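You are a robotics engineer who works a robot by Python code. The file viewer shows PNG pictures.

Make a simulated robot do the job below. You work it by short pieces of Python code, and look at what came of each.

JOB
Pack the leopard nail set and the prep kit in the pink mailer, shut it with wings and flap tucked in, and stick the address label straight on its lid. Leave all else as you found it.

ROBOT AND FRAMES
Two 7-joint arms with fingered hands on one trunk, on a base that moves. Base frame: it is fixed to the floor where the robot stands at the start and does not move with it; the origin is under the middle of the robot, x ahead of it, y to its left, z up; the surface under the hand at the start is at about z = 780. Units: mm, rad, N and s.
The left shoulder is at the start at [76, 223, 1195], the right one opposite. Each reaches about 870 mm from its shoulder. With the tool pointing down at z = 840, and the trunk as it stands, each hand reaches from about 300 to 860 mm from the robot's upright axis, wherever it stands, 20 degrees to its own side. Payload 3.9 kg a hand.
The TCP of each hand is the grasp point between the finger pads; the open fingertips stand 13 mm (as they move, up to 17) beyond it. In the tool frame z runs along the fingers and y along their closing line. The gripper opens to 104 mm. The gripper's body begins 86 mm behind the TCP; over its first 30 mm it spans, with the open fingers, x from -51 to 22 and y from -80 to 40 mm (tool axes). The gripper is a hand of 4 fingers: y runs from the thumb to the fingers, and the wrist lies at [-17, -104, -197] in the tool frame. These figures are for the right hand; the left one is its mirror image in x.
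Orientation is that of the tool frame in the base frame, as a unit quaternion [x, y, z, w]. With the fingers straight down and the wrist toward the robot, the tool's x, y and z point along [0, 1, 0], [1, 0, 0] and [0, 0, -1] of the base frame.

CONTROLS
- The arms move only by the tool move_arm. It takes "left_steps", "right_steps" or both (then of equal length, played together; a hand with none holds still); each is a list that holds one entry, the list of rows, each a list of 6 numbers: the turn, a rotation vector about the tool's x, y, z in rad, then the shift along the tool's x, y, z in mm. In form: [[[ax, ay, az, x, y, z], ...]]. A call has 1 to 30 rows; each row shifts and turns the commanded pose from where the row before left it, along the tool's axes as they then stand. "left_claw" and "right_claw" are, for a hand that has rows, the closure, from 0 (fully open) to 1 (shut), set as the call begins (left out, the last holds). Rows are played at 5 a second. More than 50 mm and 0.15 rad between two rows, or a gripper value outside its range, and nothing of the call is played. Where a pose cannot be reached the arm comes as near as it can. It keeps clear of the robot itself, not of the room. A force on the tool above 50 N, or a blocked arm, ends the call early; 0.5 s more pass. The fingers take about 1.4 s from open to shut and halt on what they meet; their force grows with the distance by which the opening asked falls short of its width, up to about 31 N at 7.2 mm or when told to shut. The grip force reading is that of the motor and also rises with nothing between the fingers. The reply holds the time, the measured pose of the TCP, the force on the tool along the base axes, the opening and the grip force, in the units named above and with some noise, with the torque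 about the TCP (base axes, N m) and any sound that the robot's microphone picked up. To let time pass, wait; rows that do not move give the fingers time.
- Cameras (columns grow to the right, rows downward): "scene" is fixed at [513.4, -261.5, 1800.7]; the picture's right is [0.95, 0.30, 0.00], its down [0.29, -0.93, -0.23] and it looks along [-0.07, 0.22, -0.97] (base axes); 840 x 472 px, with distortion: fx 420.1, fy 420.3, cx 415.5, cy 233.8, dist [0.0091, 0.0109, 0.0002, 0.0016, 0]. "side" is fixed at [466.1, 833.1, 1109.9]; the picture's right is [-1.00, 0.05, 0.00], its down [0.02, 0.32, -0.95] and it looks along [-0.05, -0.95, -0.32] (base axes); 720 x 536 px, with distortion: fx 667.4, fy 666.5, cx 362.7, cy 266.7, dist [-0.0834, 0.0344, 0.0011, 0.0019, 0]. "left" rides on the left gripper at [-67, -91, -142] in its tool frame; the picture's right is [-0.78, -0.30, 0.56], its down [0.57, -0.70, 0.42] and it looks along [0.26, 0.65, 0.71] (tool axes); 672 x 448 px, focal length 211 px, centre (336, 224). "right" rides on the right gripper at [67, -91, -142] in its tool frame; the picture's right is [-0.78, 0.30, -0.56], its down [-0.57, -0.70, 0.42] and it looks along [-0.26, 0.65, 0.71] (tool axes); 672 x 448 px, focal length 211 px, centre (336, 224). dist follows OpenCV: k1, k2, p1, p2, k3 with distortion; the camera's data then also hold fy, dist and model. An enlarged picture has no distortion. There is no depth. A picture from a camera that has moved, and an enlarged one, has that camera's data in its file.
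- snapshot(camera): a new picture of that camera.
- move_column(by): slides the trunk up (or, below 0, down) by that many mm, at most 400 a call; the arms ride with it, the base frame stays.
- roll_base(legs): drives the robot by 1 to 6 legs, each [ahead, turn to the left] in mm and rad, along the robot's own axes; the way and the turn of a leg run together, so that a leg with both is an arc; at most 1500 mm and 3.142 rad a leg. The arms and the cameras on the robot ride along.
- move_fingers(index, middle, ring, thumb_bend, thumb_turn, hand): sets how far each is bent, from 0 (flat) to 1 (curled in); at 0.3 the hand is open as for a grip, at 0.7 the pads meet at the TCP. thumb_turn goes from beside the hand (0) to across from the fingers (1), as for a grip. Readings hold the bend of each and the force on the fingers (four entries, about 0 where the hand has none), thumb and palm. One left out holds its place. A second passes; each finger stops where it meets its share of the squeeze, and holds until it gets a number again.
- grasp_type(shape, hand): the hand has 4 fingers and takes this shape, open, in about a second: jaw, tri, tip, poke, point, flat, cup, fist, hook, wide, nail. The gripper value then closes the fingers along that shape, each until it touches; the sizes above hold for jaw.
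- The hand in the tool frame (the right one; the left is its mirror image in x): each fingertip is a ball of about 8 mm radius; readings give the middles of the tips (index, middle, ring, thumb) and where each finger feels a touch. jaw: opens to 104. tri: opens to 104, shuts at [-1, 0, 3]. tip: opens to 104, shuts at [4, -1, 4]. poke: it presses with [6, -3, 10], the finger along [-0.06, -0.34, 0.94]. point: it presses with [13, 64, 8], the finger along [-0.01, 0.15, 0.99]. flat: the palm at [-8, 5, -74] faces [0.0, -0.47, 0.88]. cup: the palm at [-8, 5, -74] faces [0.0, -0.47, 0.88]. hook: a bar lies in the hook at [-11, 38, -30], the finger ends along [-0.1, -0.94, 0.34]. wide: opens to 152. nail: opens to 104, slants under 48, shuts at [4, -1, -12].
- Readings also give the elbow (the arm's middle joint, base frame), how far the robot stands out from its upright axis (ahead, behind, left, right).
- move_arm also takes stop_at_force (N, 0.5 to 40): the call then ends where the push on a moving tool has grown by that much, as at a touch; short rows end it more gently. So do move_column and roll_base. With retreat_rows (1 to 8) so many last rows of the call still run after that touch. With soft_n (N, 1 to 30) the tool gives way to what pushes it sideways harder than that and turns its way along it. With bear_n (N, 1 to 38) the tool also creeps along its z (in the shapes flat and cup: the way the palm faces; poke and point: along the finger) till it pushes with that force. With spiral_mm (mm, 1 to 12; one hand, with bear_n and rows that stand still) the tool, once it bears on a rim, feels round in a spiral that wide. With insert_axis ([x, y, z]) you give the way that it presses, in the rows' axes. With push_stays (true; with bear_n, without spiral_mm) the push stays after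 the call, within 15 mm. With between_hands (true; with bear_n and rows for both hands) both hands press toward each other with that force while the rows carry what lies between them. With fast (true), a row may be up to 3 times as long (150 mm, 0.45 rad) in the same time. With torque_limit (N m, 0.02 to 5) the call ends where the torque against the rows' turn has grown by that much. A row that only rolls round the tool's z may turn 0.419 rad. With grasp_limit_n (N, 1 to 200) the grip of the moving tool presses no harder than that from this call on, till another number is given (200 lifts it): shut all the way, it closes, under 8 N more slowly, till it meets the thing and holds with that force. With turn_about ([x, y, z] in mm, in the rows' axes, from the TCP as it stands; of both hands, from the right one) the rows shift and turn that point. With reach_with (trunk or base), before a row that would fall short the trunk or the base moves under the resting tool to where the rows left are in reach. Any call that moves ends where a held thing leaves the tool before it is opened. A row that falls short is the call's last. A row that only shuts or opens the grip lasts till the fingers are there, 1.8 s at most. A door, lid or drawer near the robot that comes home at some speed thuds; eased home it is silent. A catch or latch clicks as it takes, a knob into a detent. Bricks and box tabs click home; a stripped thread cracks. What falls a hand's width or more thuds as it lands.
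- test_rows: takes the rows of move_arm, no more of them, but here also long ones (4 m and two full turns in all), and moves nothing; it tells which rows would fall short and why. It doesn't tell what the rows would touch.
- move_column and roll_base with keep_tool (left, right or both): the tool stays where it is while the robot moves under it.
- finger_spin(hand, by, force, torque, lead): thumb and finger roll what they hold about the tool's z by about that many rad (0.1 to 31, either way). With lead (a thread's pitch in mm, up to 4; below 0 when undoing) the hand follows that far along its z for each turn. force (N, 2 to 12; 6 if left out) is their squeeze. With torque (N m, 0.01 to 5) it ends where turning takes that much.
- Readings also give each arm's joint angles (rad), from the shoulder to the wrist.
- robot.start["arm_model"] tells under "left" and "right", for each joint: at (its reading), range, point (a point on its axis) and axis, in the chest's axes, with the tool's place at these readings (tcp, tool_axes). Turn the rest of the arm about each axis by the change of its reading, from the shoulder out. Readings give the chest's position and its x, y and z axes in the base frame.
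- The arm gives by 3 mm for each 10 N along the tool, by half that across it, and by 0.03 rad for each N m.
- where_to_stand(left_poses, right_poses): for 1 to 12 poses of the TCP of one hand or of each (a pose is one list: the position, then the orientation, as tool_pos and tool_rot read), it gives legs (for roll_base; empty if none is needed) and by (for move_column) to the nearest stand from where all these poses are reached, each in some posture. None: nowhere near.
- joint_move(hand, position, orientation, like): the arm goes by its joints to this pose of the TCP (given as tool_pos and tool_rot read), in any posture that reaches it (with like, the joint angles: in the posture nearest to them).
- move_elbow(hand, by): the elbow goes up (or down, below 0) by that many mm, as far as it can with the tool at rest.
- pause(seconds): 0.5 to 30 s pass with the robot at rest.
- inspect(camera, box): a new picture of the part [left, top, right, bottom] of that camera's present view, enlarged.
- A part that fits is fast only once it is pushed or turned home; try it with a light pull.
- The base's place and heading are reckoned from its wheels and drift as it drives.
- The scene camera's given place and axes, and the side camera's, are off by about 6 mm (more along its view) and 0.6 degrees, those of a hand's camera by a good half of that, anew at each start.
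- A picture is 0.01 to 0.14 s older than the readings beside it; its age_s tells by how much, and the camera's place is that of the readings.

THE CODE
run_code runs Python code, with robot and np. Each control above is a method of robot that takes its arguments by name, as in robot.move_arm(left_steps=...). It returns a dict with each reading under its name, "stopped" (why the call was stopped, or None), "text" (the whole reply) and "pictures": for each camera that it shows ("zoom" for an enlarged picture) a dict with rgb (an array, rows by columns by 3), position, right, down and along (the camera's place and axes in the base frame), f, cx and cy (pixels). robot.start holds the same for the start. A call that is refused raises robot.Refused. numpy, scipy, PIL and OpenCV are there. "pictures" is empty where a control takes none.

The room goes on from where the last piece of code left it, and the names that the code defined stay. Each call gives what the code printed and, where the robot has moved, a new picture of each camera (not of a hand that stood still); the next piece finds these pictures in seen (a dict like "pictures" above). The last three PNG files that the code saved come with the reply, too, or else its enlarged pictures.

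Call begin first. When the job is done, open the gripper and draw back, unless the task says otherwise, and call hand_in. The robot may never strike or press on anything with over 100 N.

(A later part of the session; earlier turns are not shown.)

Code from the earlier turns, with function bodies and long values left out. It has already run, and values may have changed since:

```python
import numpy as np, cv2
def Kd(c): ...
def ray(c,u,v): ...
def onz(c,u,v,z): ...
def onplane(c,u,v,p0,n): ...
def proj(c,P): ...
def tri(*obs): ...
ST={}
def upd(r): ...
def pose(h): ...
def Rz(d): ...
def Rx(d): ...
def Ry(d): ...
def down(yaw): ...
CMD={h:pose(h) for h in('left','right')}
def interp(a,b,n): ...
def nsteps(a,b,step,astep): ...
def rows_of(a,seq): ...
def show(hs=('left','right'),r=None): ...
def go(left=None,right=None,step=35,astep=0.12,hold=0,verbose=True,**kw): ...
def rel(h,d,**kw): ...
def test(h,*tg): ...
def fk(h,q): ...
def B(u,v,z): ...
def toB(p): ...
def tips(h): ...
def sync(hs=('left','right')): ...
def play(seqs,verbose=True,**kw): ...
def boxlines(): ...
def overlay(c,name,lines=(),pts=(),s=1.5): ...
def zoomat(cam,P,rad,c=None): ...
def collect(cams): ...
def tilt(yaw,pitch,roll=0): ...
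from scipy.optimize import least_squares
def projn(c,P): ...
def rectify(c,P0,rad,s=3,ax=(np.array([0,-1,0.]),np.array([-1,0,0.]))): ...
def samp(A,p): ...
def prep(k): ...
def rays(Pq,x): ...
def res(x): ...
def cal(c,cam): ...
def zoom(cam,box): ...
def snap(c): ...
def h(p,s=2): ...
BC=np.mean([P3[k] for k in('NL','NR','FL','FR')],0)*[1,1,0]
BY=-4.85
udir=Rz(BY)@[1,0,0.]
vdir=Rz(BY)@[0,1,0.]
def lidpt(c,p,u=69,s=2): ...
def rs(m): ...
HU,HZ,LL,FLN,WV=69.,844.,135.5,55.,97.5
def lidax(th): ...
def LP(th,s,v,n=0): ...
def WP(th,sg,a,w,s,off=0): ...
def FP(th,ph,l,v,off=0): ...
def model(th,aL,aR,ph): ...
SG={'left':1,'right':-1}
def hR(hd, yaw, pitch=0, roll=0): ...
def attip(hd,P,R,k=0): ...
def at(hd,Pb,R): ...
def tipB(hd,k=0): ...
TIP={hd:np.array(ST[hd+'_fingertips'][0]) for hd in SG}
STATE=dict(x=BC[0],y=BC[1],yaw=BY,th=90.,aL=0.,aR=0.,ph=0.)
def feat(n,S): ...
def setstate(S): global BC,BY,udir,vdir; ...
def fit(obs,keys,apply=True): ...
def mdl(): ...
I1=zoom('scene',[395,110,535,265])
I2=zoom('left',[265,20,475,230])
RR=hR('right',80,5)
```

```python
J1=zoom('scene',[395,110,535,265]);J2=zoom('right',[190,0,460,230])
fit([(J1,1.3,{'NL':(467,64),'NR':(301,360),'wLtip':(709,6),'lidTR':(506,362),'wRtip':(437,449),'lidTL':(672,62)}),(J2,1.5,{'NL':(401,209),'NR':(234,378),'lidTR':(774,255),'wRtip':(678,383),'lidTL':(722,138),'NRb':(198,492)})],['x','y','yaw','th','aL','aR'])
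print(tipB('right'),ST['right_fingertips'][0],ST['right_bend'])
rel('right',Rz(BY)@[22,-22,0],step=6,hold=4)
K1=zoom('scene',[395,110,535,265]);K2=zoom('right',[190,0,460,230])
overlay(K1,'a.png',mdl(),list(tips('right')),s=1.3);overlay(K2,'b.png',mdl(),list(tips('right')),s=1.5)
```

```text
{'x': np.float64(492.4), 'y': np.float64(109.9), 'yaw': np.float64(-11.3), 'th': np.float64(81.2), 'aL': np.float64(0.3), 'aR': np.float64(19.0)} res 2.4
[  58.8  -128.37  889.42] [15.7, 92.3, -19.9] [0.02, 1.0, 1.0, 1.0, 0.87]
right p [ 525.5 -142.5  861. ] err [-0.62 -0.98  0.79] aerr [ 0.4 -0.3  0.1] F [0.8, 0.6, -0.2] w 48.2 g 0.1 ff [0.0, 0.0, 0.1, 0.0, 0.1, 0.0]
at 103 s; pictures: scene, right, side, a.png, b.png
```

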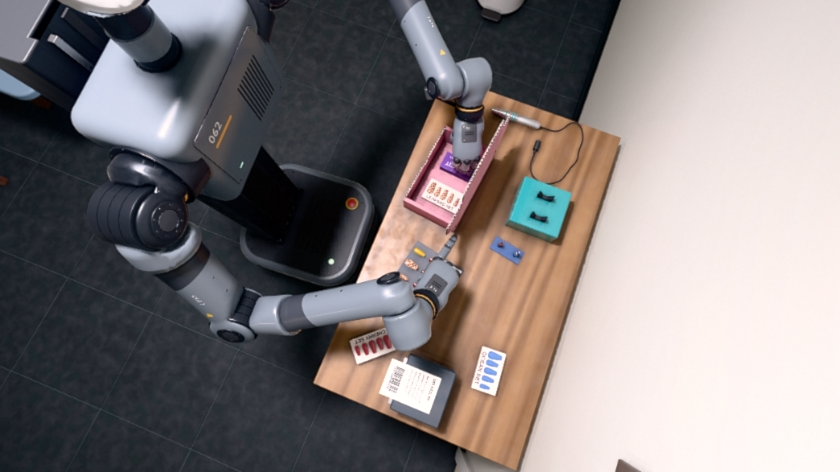

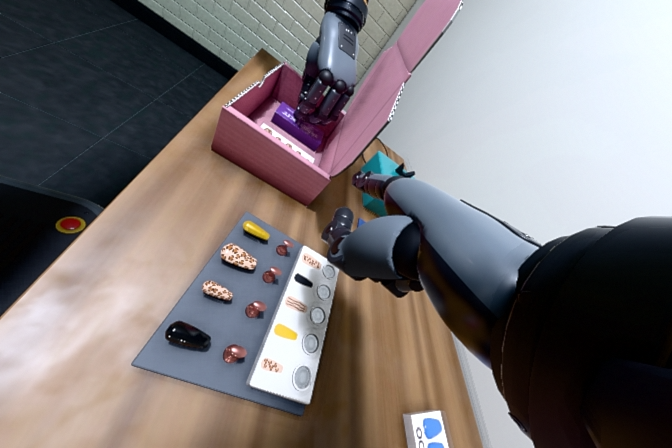

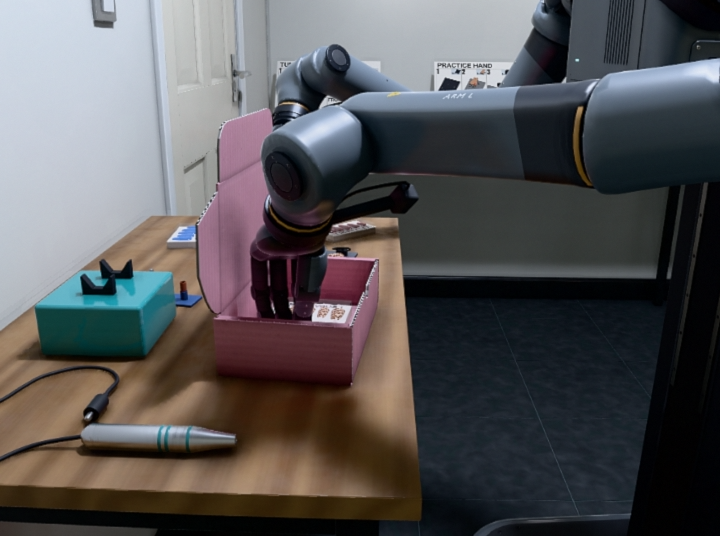

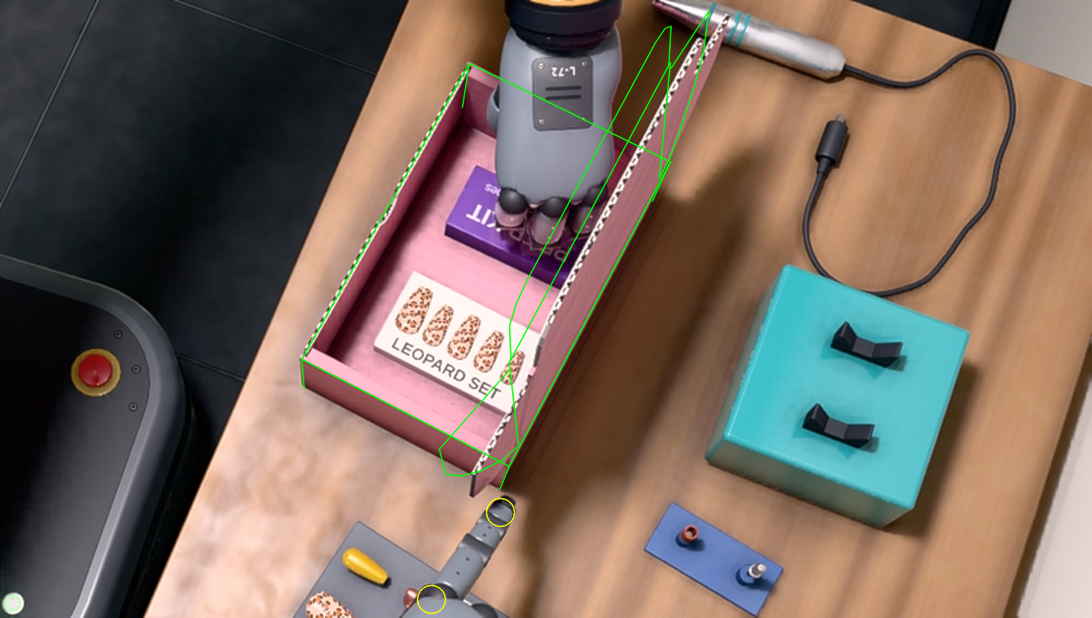

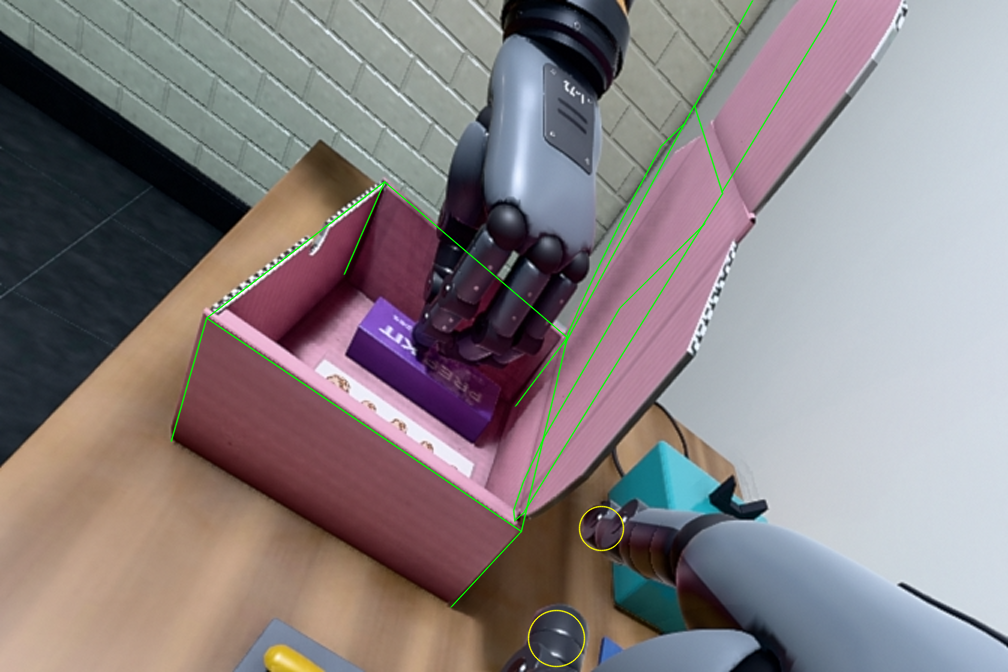

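```python
def mforce(hd): return Rz(-BY)@np.array(ST[hd+'_force'])
def sweep(hd,R,angs,th=83,w=41,s=55,off=10,hold=3):
    seq=[at(hd,WP(th,SG[hd],a,w,s,off),R) for a in angs]
    r=play({hd:seq+[seq[-1]]*hold},verbose=False)
    print(angs[-1],'F',mforce(hd),'ff',ST[hd+'_finger forces'],'tip',tipB(hd),r['stopped'])
RR=hR('right',70,5)
go(right=at('right',WP(87,-1,0,41,55,16),RR),step=10)
sweep('right',RR,np.linspace(0,30,7))
sweep('right',RR,np.linspace(35,60,6))
K1=zoom('scene',[395,110,535,265]);K2=zoom('right',[190,0,460,230])
overlay(K1,'a.png',model(83,0,60,0),list(tips('right')),s=1.3);overlay(K2,'b.png',model(83,0,60,0),list(tips('right')),s=1.5)
```

```text
right p [ 513.9 -126.9  874.8] err [ 0.27 -1.12  0.83] aerr [ 0.3 -0.5  0.5] F [0.6, 0.6, 0.2] w 48.2 g 0.3 ff [0.0, 0.1, 0.0, 0.1, 0.1, 0.0]
30.0 F [ 2.67 -0.59 -0.8 ] ff [2.3, 0.0, 0.1, 0.0, 0.0, 0.0] tip [  53.5  -135.57  905.43] None
60.0 F [ 1.53 -3.06 -0.3 ] ff [4.1, 0.1, 0.1, 0.0, 0.1, 0.0] tip [  34.1  -126.69  900.88] None
at 108 s; pictures: scene, right, side, a.png, b.png
```

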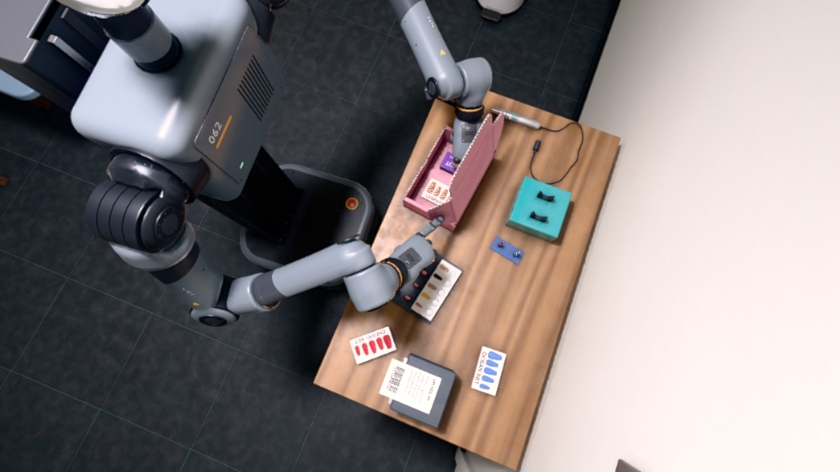

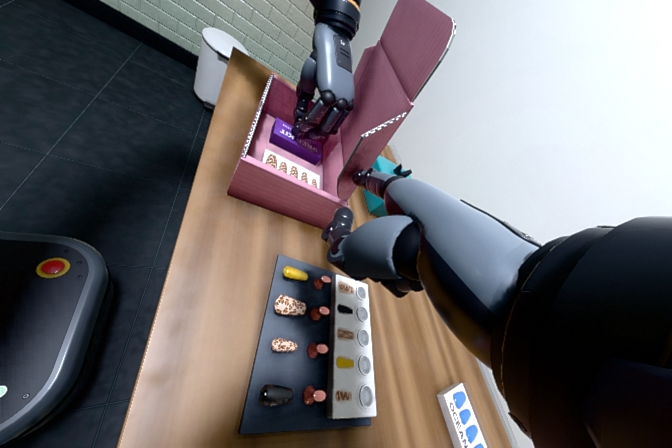

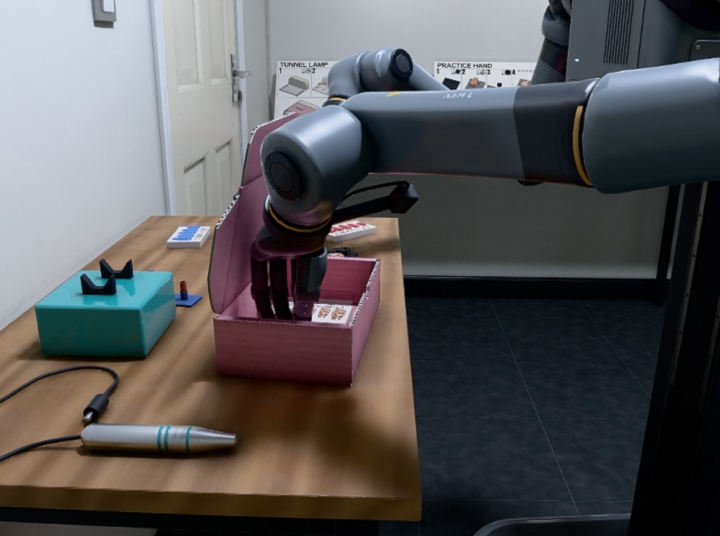

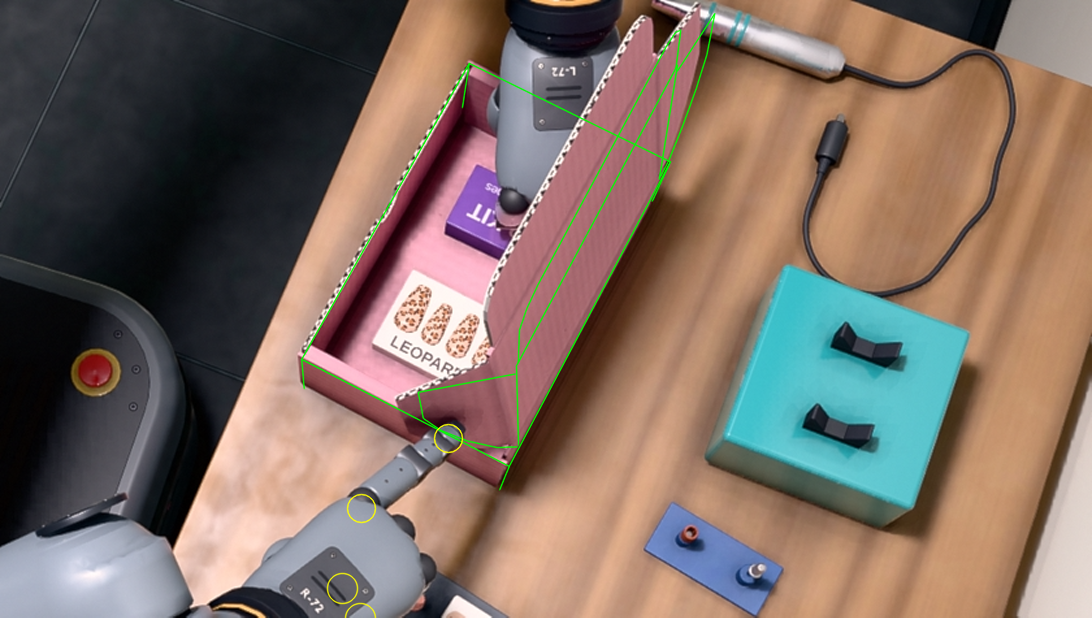

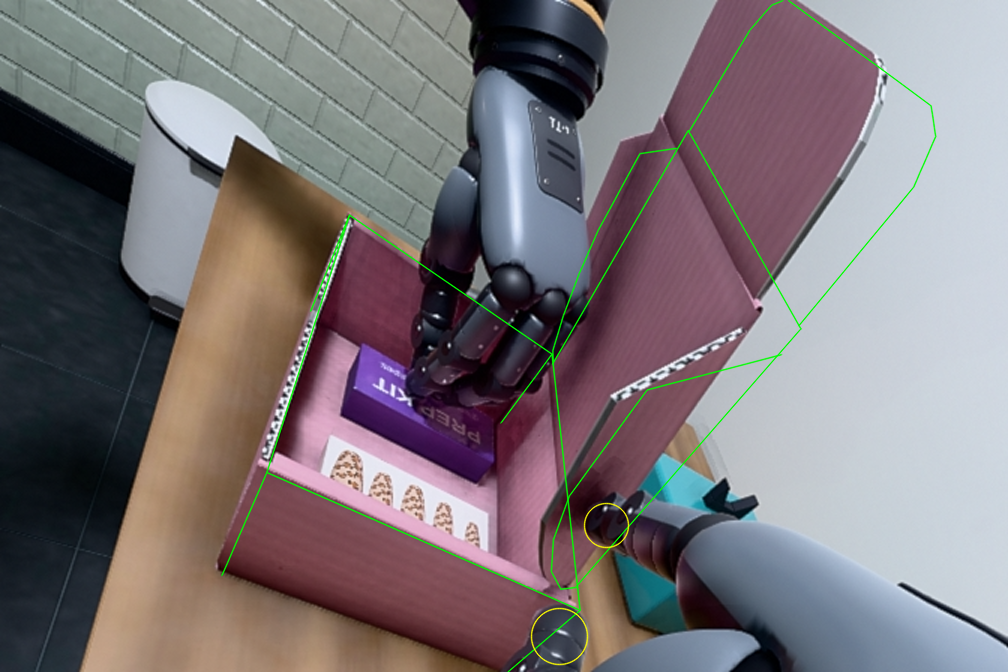

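```python
sweep('right',RR,np.linspace(65,95,7),th=83)
sweep('right',RR,np.linspace(100,135,8),th=84)
K1=zoom('scene',[395,110,535,265]);K2=zoom('right',[190,0,460,230])
overlay(K1,'a.png',model(82,0,135,0),list(tips('right')),s=1.3);overlay(K2,'b.png',model(82,0,135,0),list(tips('right')),s=1.5)
```

```text
95.0 F [-0.59 -3.18  0.5 ] ff [1.9, 0.1, 0.0, 0.1, 0.1, 0.1] tip [  21.76 -101.77  902.11] None
135.0 F [-1.16 -2.88  0.2 ] ff [2.4, 0.0, 0.0, 0.1, 0.1, 0.1] tip [ 28.84 -74.22 903.33] None
at 112 s; pictures: scene, right, side, a.png, b.png
```

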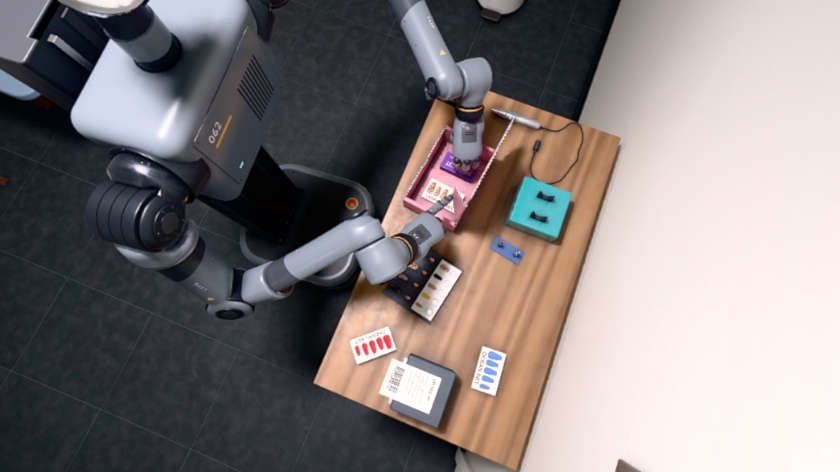

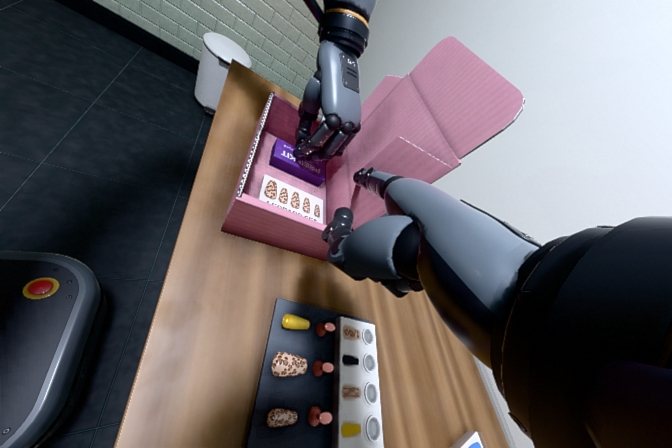

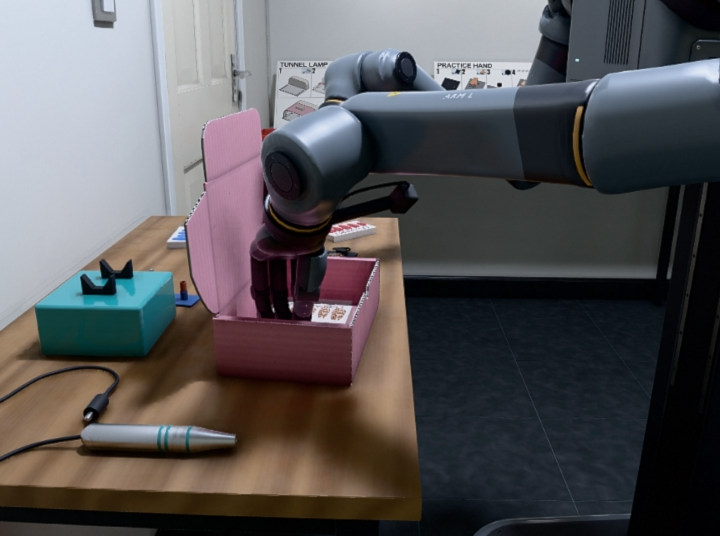

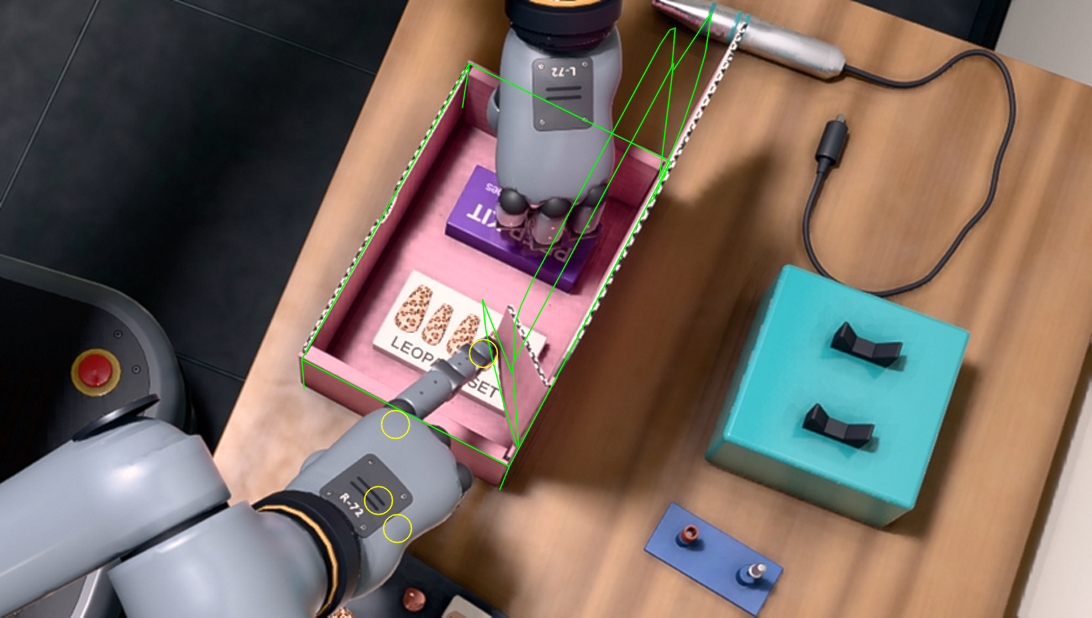

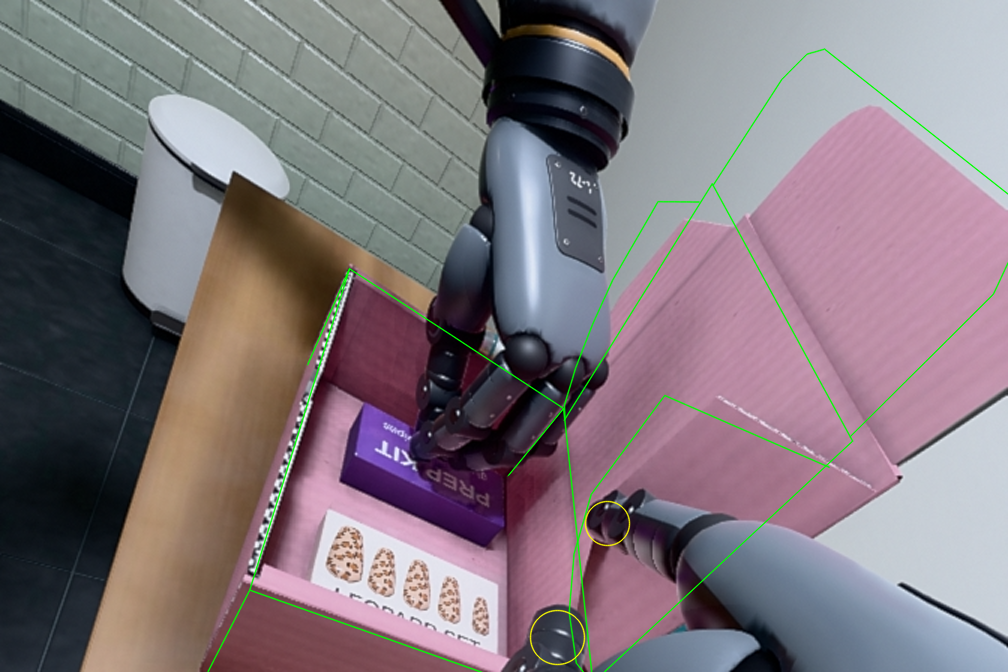

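```python
fit([(K1,1.3,{'NL':(470,62),'NR':(301,359),'wLtip':(745,22),'lidTR':(552,386),'wRtip':(509,307)}),(K2,1.5,{'NL':(351,264),'NR':(242,587),'lidTR':(900,472),'wRtip':(717,397),'lidTL':(747,217)})],['x','y','yaw','th','aR'])
sweep('right',RR,np.linspace(130,60,8),th=86,off=14)
go(right=at('right',(25,-165,905),RR),step=10,hold=3)
K1=zoom('scene',[395,110,535,265]);K2=zoom('right',[190,0,460,230])
overlay(K1,'a.png',model(90,0,90,0),list(tips('right')),s=1.3);overlay(K2,'b.png',model(90,0,90,0),list(tips('right')),s=1.5)
```

```text
{'x': np.float64(492.0), 'y': np.float64(111.0), 'yaw': np.float64(-11.7), 'th': np.float64(92.2), 'aR': np.float64(132.4)} res 2.2
60.0 F [-0.44  1.13 -0.3 ] ff [0.1, 0.0, 0.0, 0.1, 0.0, 0.0] tip [  37.8  -124.73  906.85] None
right p [ 451.9 -141.9  881.3] err [ 0.93 -2.54  2.09] aerr [ 0.3 -0.1  0.3] F [-0.3, -0.1, 0.5] w 51.6 g 0.0 ff [0.0, 0.1, 0.0, 0.0, 0.1, 0.0]
at 116 s; pictures: scene, right, side, a.png, b.png
```

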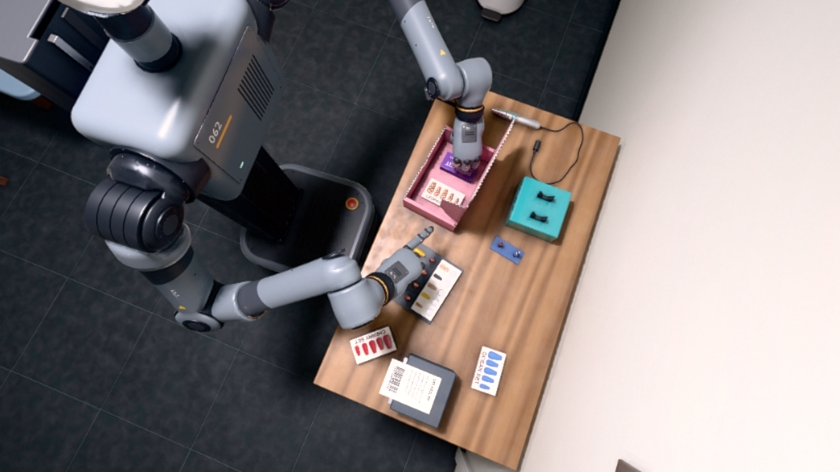

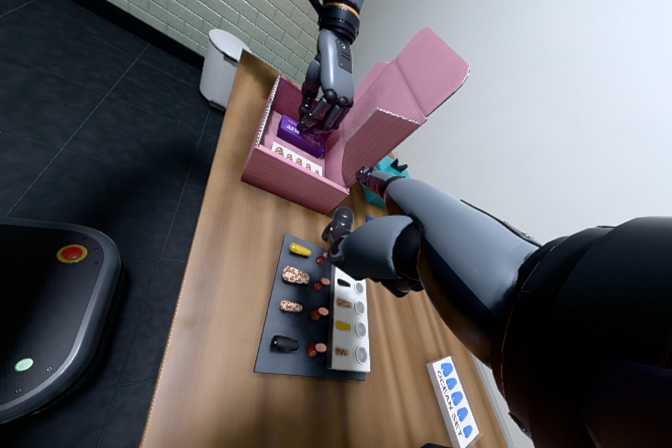

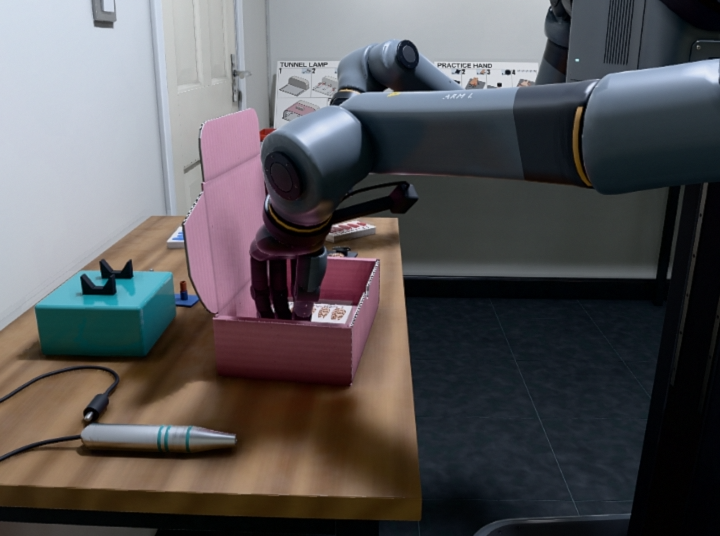

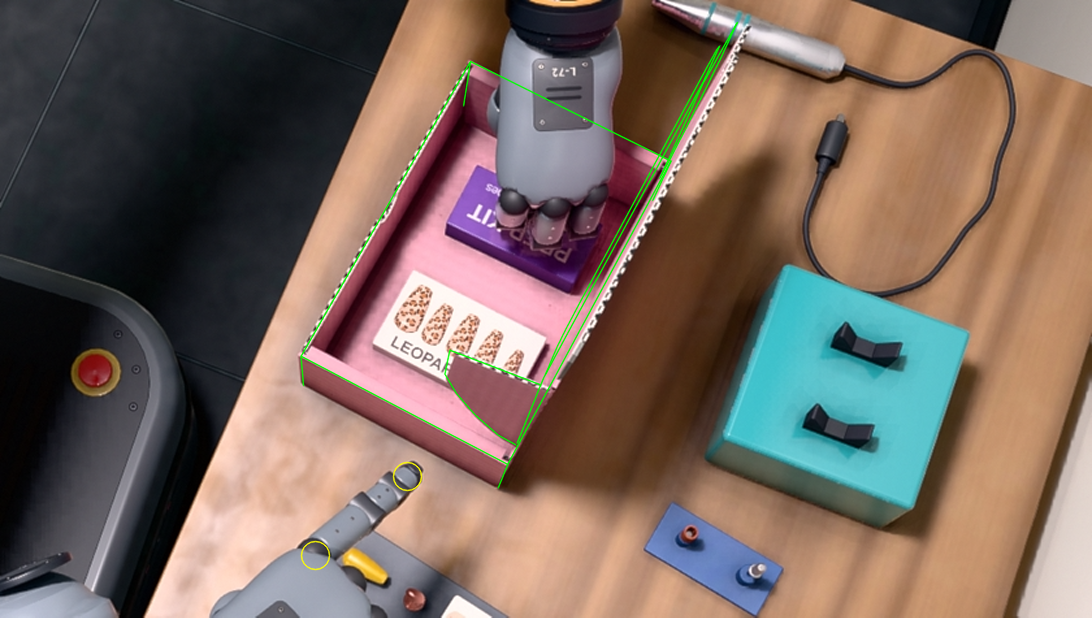

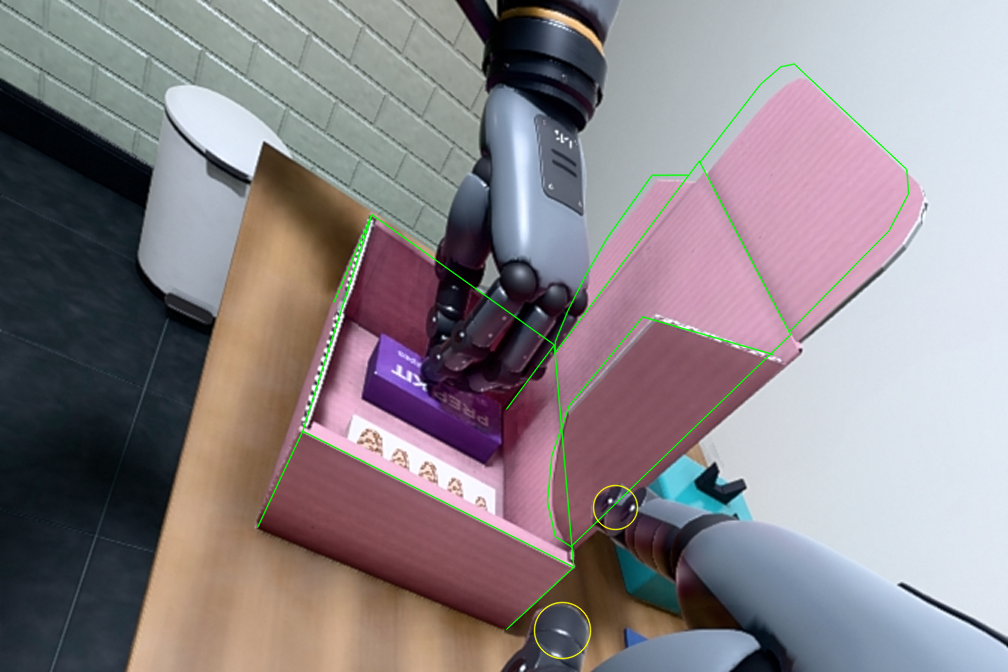

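```python
fit([(K1,1.3,{'NL':(470,62),'NR':(301,359),'wLtip':(747,25),'lidTR':(555,388),'wRtip':(452,351)}),(K2,1.5,{'NL':(372,214),'NR':(300,432),'lidTR':(800,348),'wRtip':(657,317),'lidTL':(707,171),'NRb':(258,527)})],['x','y','yaw','th','aR'])
sync()
go(left=(CMD['left'][0]+[0,0,20],None),step=7)
go(left=(B(-20,60,930),None),step=25)
go(left=(B(-20,230,950),hR('left',70,5)),right=(B(-30,-200,950),hR('right',60)))
upd(robot.grasp_type(shape='point',hand='left'));upd(robot.pause(seconds=1.0))
upd(robot.move_fingers(index=0.03,hand='left'));upd(robot.pause(seconds=1.0))
upd(robot.grasp_type(shape='jaw',hand='right'));upd(robot.pause(seconds=1.0))
go(right=(CMD['right'][0],None),right_claw=1.0,hold=8)
sync();print(ST['left_fingertips'],ST['left_bend'],ST['right_fingertips'])
TIP['left']=np.array(ST['left_fingertips'][0])
```

```text
{'x': np.float64(492.0), 'y': np.float64(110.1), 'yaw': np.float64(-11.7), 'th': np.float64(92.8), 'aR': np.float64(91.7)} res 4.0
left p [499.2 160.  832.6] err [-1.  -0.7 -4.2] aerr [-0.   0.1  0. ] F [-0.5, 0.6, -0.1] w 0.0 g 12.1 ff [0.0, 0.1, 0.0, 0.0, 0.0, 0.0]
left p [483.4 171.4 924.9] err [-1.24 -1.55 -5.1 ] aerr [0. 0. 0.] F [0.0, 0.0, -0.4] w 0.0 g 12.0 ff [0.0, 0.0, 0.1, 0.1, 0.0, 0.0]
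left p [518.5 338.5 945.7] err [-0.72 -0.9  -4.3 ] aerr [-0.  -0.1 -0.2] F [1.0, 0.1, -0.2] w 0.0 g 11.9 ff [0.0, 0.0, 0.0, 0.0, 0.1, 0.0]
right p [421.5 -79.  947.6] err [-0.45  0.58 -2.4 ] aerr [ 0.4 -0.3  0. ] F [-0.3, 0.0, -0.2] w 51.6 g 0.1 ff [0.0, 0.0, 0.0, 0.0, 0.0, 0.0]
right p [422.5 -79.7 948.3] err [ 0.55 -0.12 -1.7 ] aerr [ 0.5 -0.3  0.2] F [0.0, -0.2, -0.8] w 0.0 g 12.4 ff [0.0, 0.0, 0.0, 0.1, 0.0, 0.0]
[[-16.1, 93.0, -20.7], [10.8, -6.2, -56.0], [29.6, -9.0, -61.6], [-18.7, 30.6, -26.6]] [0.03, 1.0, 1.0, 0.99, 0.87] [[6.9, 4.1, 3.7], [-10.7, 2.2, 2.6], [-30.1, 4.3, -0.1], [-1.0, -4.8, 1.2]]
at 134 s; pictures: scene, right, left, side
```

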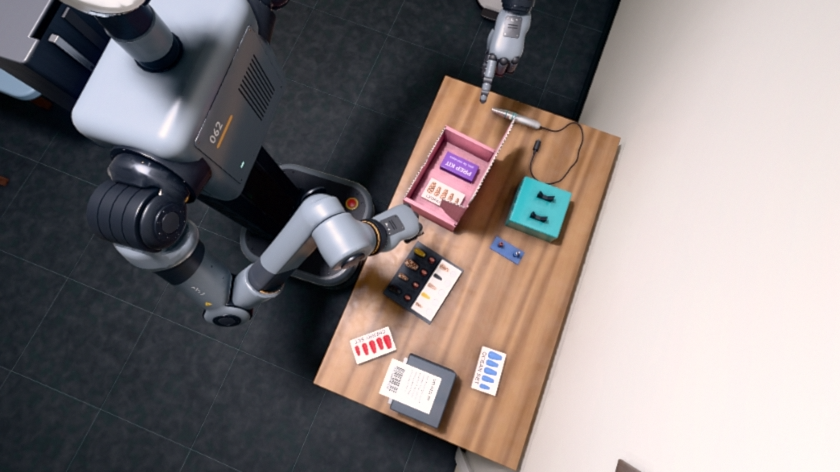

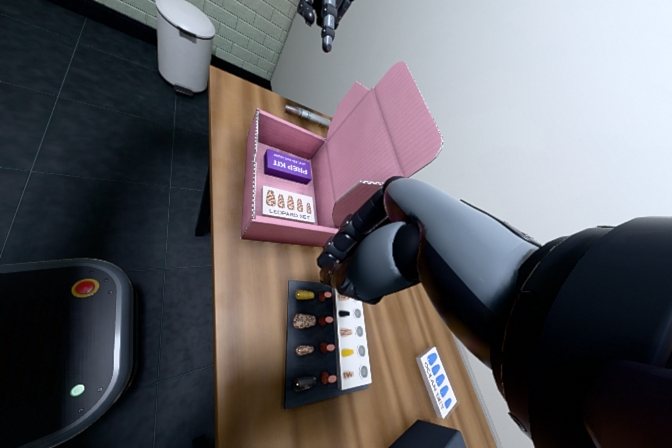

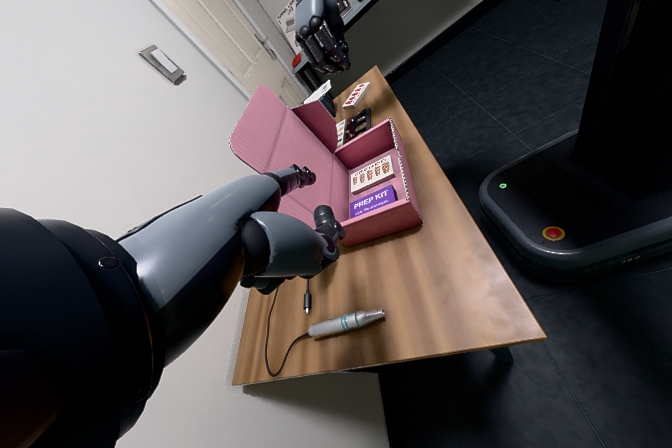

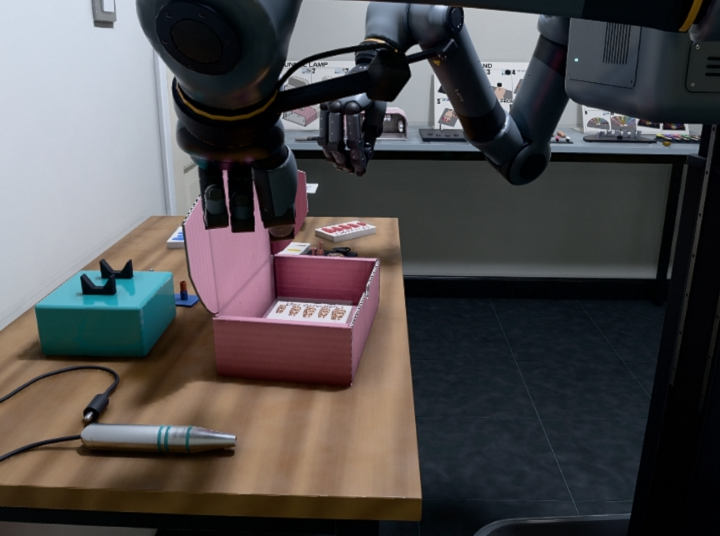

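```python
RL=hR('left',70,5)
go(right=(B(-40,-120,990),hR('right',30)))
go(right=(B(-30,-32,940),hR('right',30)))
go(right=(B(-15,-32,832),None),step=20)
go(right=(B(-15,-32,806),None),step=4,stop_at_force=3)
go(right=(CMD['right'][0],None),hold=3,bear_n=10,push_stays=True)
go(left=at('left',(20,195,940),RL))
go(left=at('left',(92,185,910),RL))
go(left=at('left',WP(92,1,0,41,55,18),RL),step=12,hold=2)
print(tipB('left'))
overlay(zoom('scene',[395,70,555,245]),'a.png',mdl(),list(tips('left')),s=1.3)
```

```text
right p [425.8   1.6 991.1] err [-2.64  0.81  1.1 ] aerr [-0.5  0.2 -0.1] F [-0.3, -0.1, 0.2] w 0.0 g 12.0 ff [0.0, 0.0, 0.1, 0.0, 0.0, 0.0]
right p [452.4  84.3 940.2] err [-3.73 -0.61  0.2 ] aerr [-0.7  0.2 -0. ] F [0.2, -0.1, 0.1] w 0.0 g 12.0 ff [0.0, 0.0, 0.1, 0.0, 0.0, 0.0]
right p [470.9  81.3 832.7] err [ 0.08 -0.56  0.7 ] aerr [-0.6  0.1  0.1] F [-0.7, 1.0, -0.8] w 0.0 g 12.0 ff [0.0, 0.1, 0.1, 0.0, 0.1, 0.1]
right p [468.6  82.1 816.5] err [0. 0. 0.] aerr [0. 0. 0.] F [0.3, -0.6, 0.5] w 0.0 g 12.5 ff [0.0, 0.0, 0.0, 0.0, 0.0, 0.1]
STOPPED stopped in row 6 (right hand): the force on the tool changed by as much as was asked; the commanded pose now lies on the row's line, as far along as the tool got
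right p [468.5  82.2 816.1] err [0. 0. 0.] aerr [0. 0. 0.] F [-0.5, -0.4, 9.8] w 0.0 g 11.3 ff [0.1, 0.0, 0.0, 0.0, 0.0, 0.0]
left p [555.4 390.4 909.8] err [ 1.26  1.19 -1.47] aerr [-0.2  0.1 -0.2] F [0.3, -0.2, 0.6] w 48.2 g 0.0 ff [0.0, 0.0, 0.1, 0.0, 0.1, 0.1]
left p [622.6 365.6 880.9] err [-0.    0.83 -0.37] aerr [-0.1  0.1 -0.2] F [0.3, -0.2, -0.2] w 48.2 g 0.0 ff [0.0, 0.0, 0.0, 0.0, 0.0, 0.1]
left p [609.  319.8 869.7] err [-1.12 -0.07  0.09] aerr [-0.1  0.  -0.1] F [0.2, 0.5, 0.0] w 48.2 g 0.2 ff [0.0, 0.0, 0.0, 0.1, 0.0, 0.0]
[ 87.65 138.21 898.52]
at 145 s; pictures: scene, right, left, side, a.png
```

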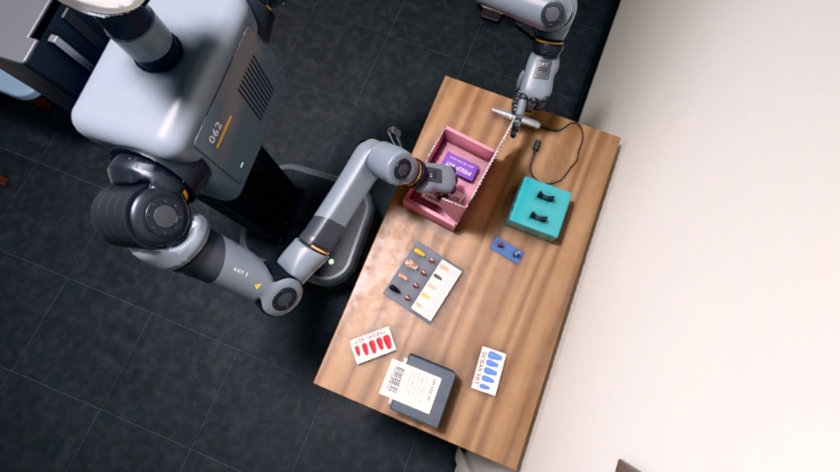

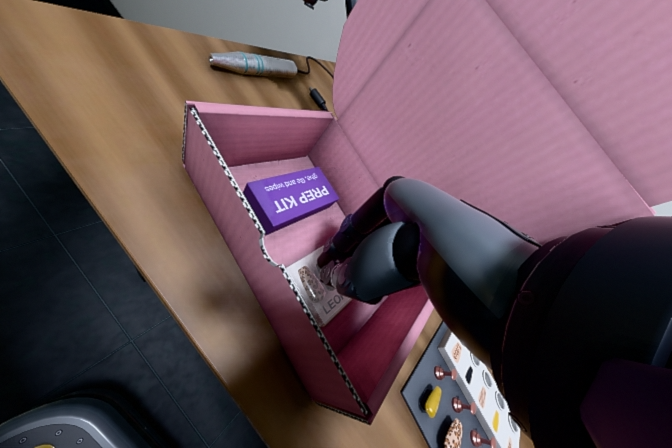

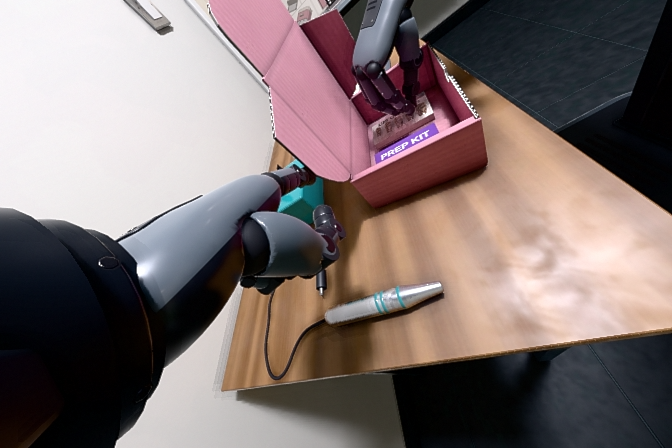

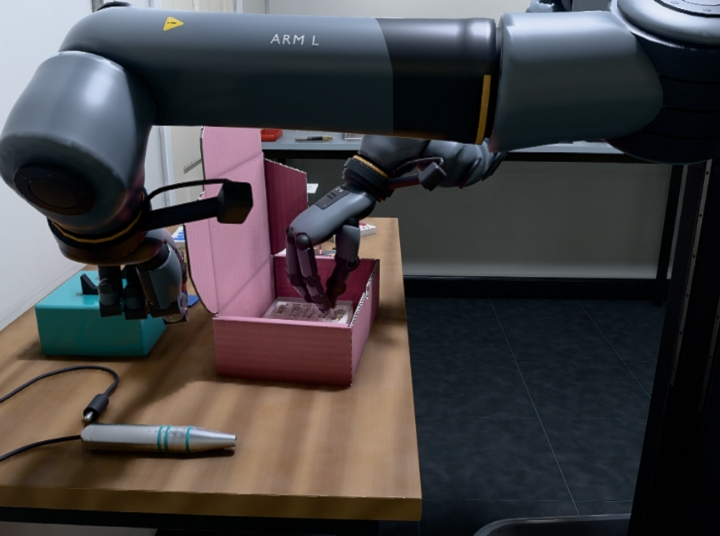

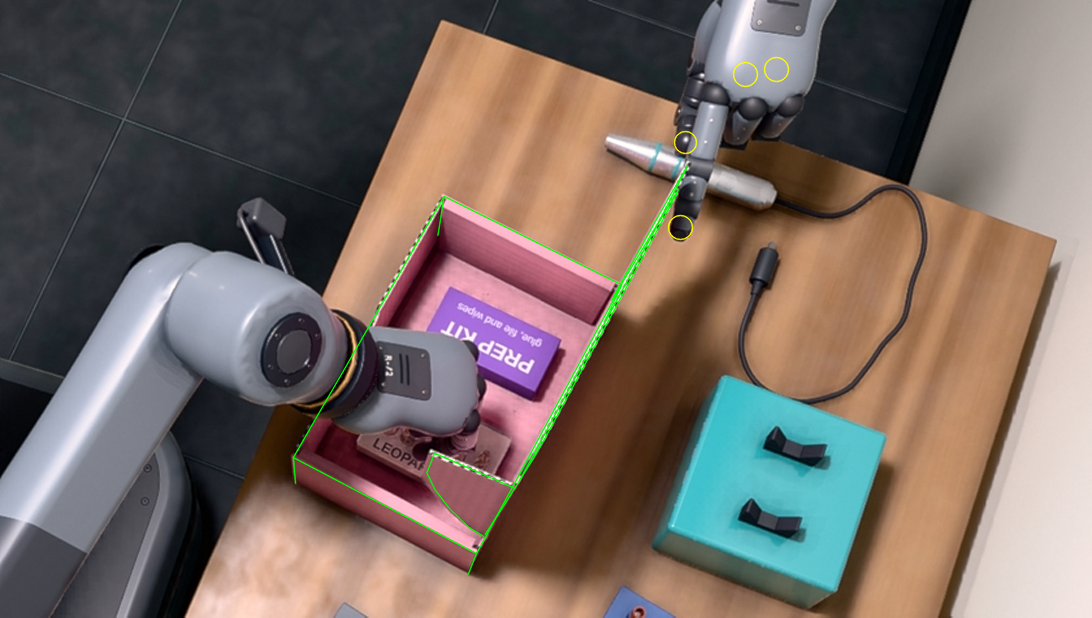

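```python
go(left=at('left',WP(87,1,0,41,55,11),RL),step=5)
sweep('left',RL,np.linspace(0,30,7))
sweep('left',RL,np.linspace(35,60,6))
sweep('left',RL,np.linspace(65,95,7),th=83)
sweep('left',RL,np.linspace(100,132,8),th=84)
K1=zoom('scene',[395,110,535,265]);K2=zoom('left',[210,0,480,230])
overlay(K1,'a.png',model(92,130,91,0),list(tips('left')),s=1.3);overlay(K2,'b.png',model(92,130,91,0),list(tips('left')),s=1.5)
```

```text
left p [598.5 324.  869.1] err [-0.06  1.73 -1.67] aerr [ 0.1 -0.1  0. ] F [1.1, 0.1, -0.3] w 48.3 g 0.2 ff [0.8, 0.0, 0.1, 0.1, 0.0, 0.1]
30.0 F [1.89 1.21 1.  ] ff [2.5, 0.0, 0.1, 0.0, 0.0, 0.0] tip [ 50.67 139.78 893.78] None
60.0 F [3.11 1.26 1.  ] ff [3.0, 0.0, 0.0, 0.1, 0.0, 0.0] tip [ 30.66 128.97 893.27] None
95.0 F [-0.02  2.04  0.7 ] ff [1.3, 0.0, 0.0, 0.0, 0.0, 0.1] tip [ 19.22 105.83 890.9 ] None
132.0 F [-1.45  2.05  0.7 ] ff [2.3, 0.0, 0.1, 0.0, 0.0, 0.1] tip [ 26.36  79.72 892.11] None
at 155 s; pictures: scene, left, side, a.png, b.png
```

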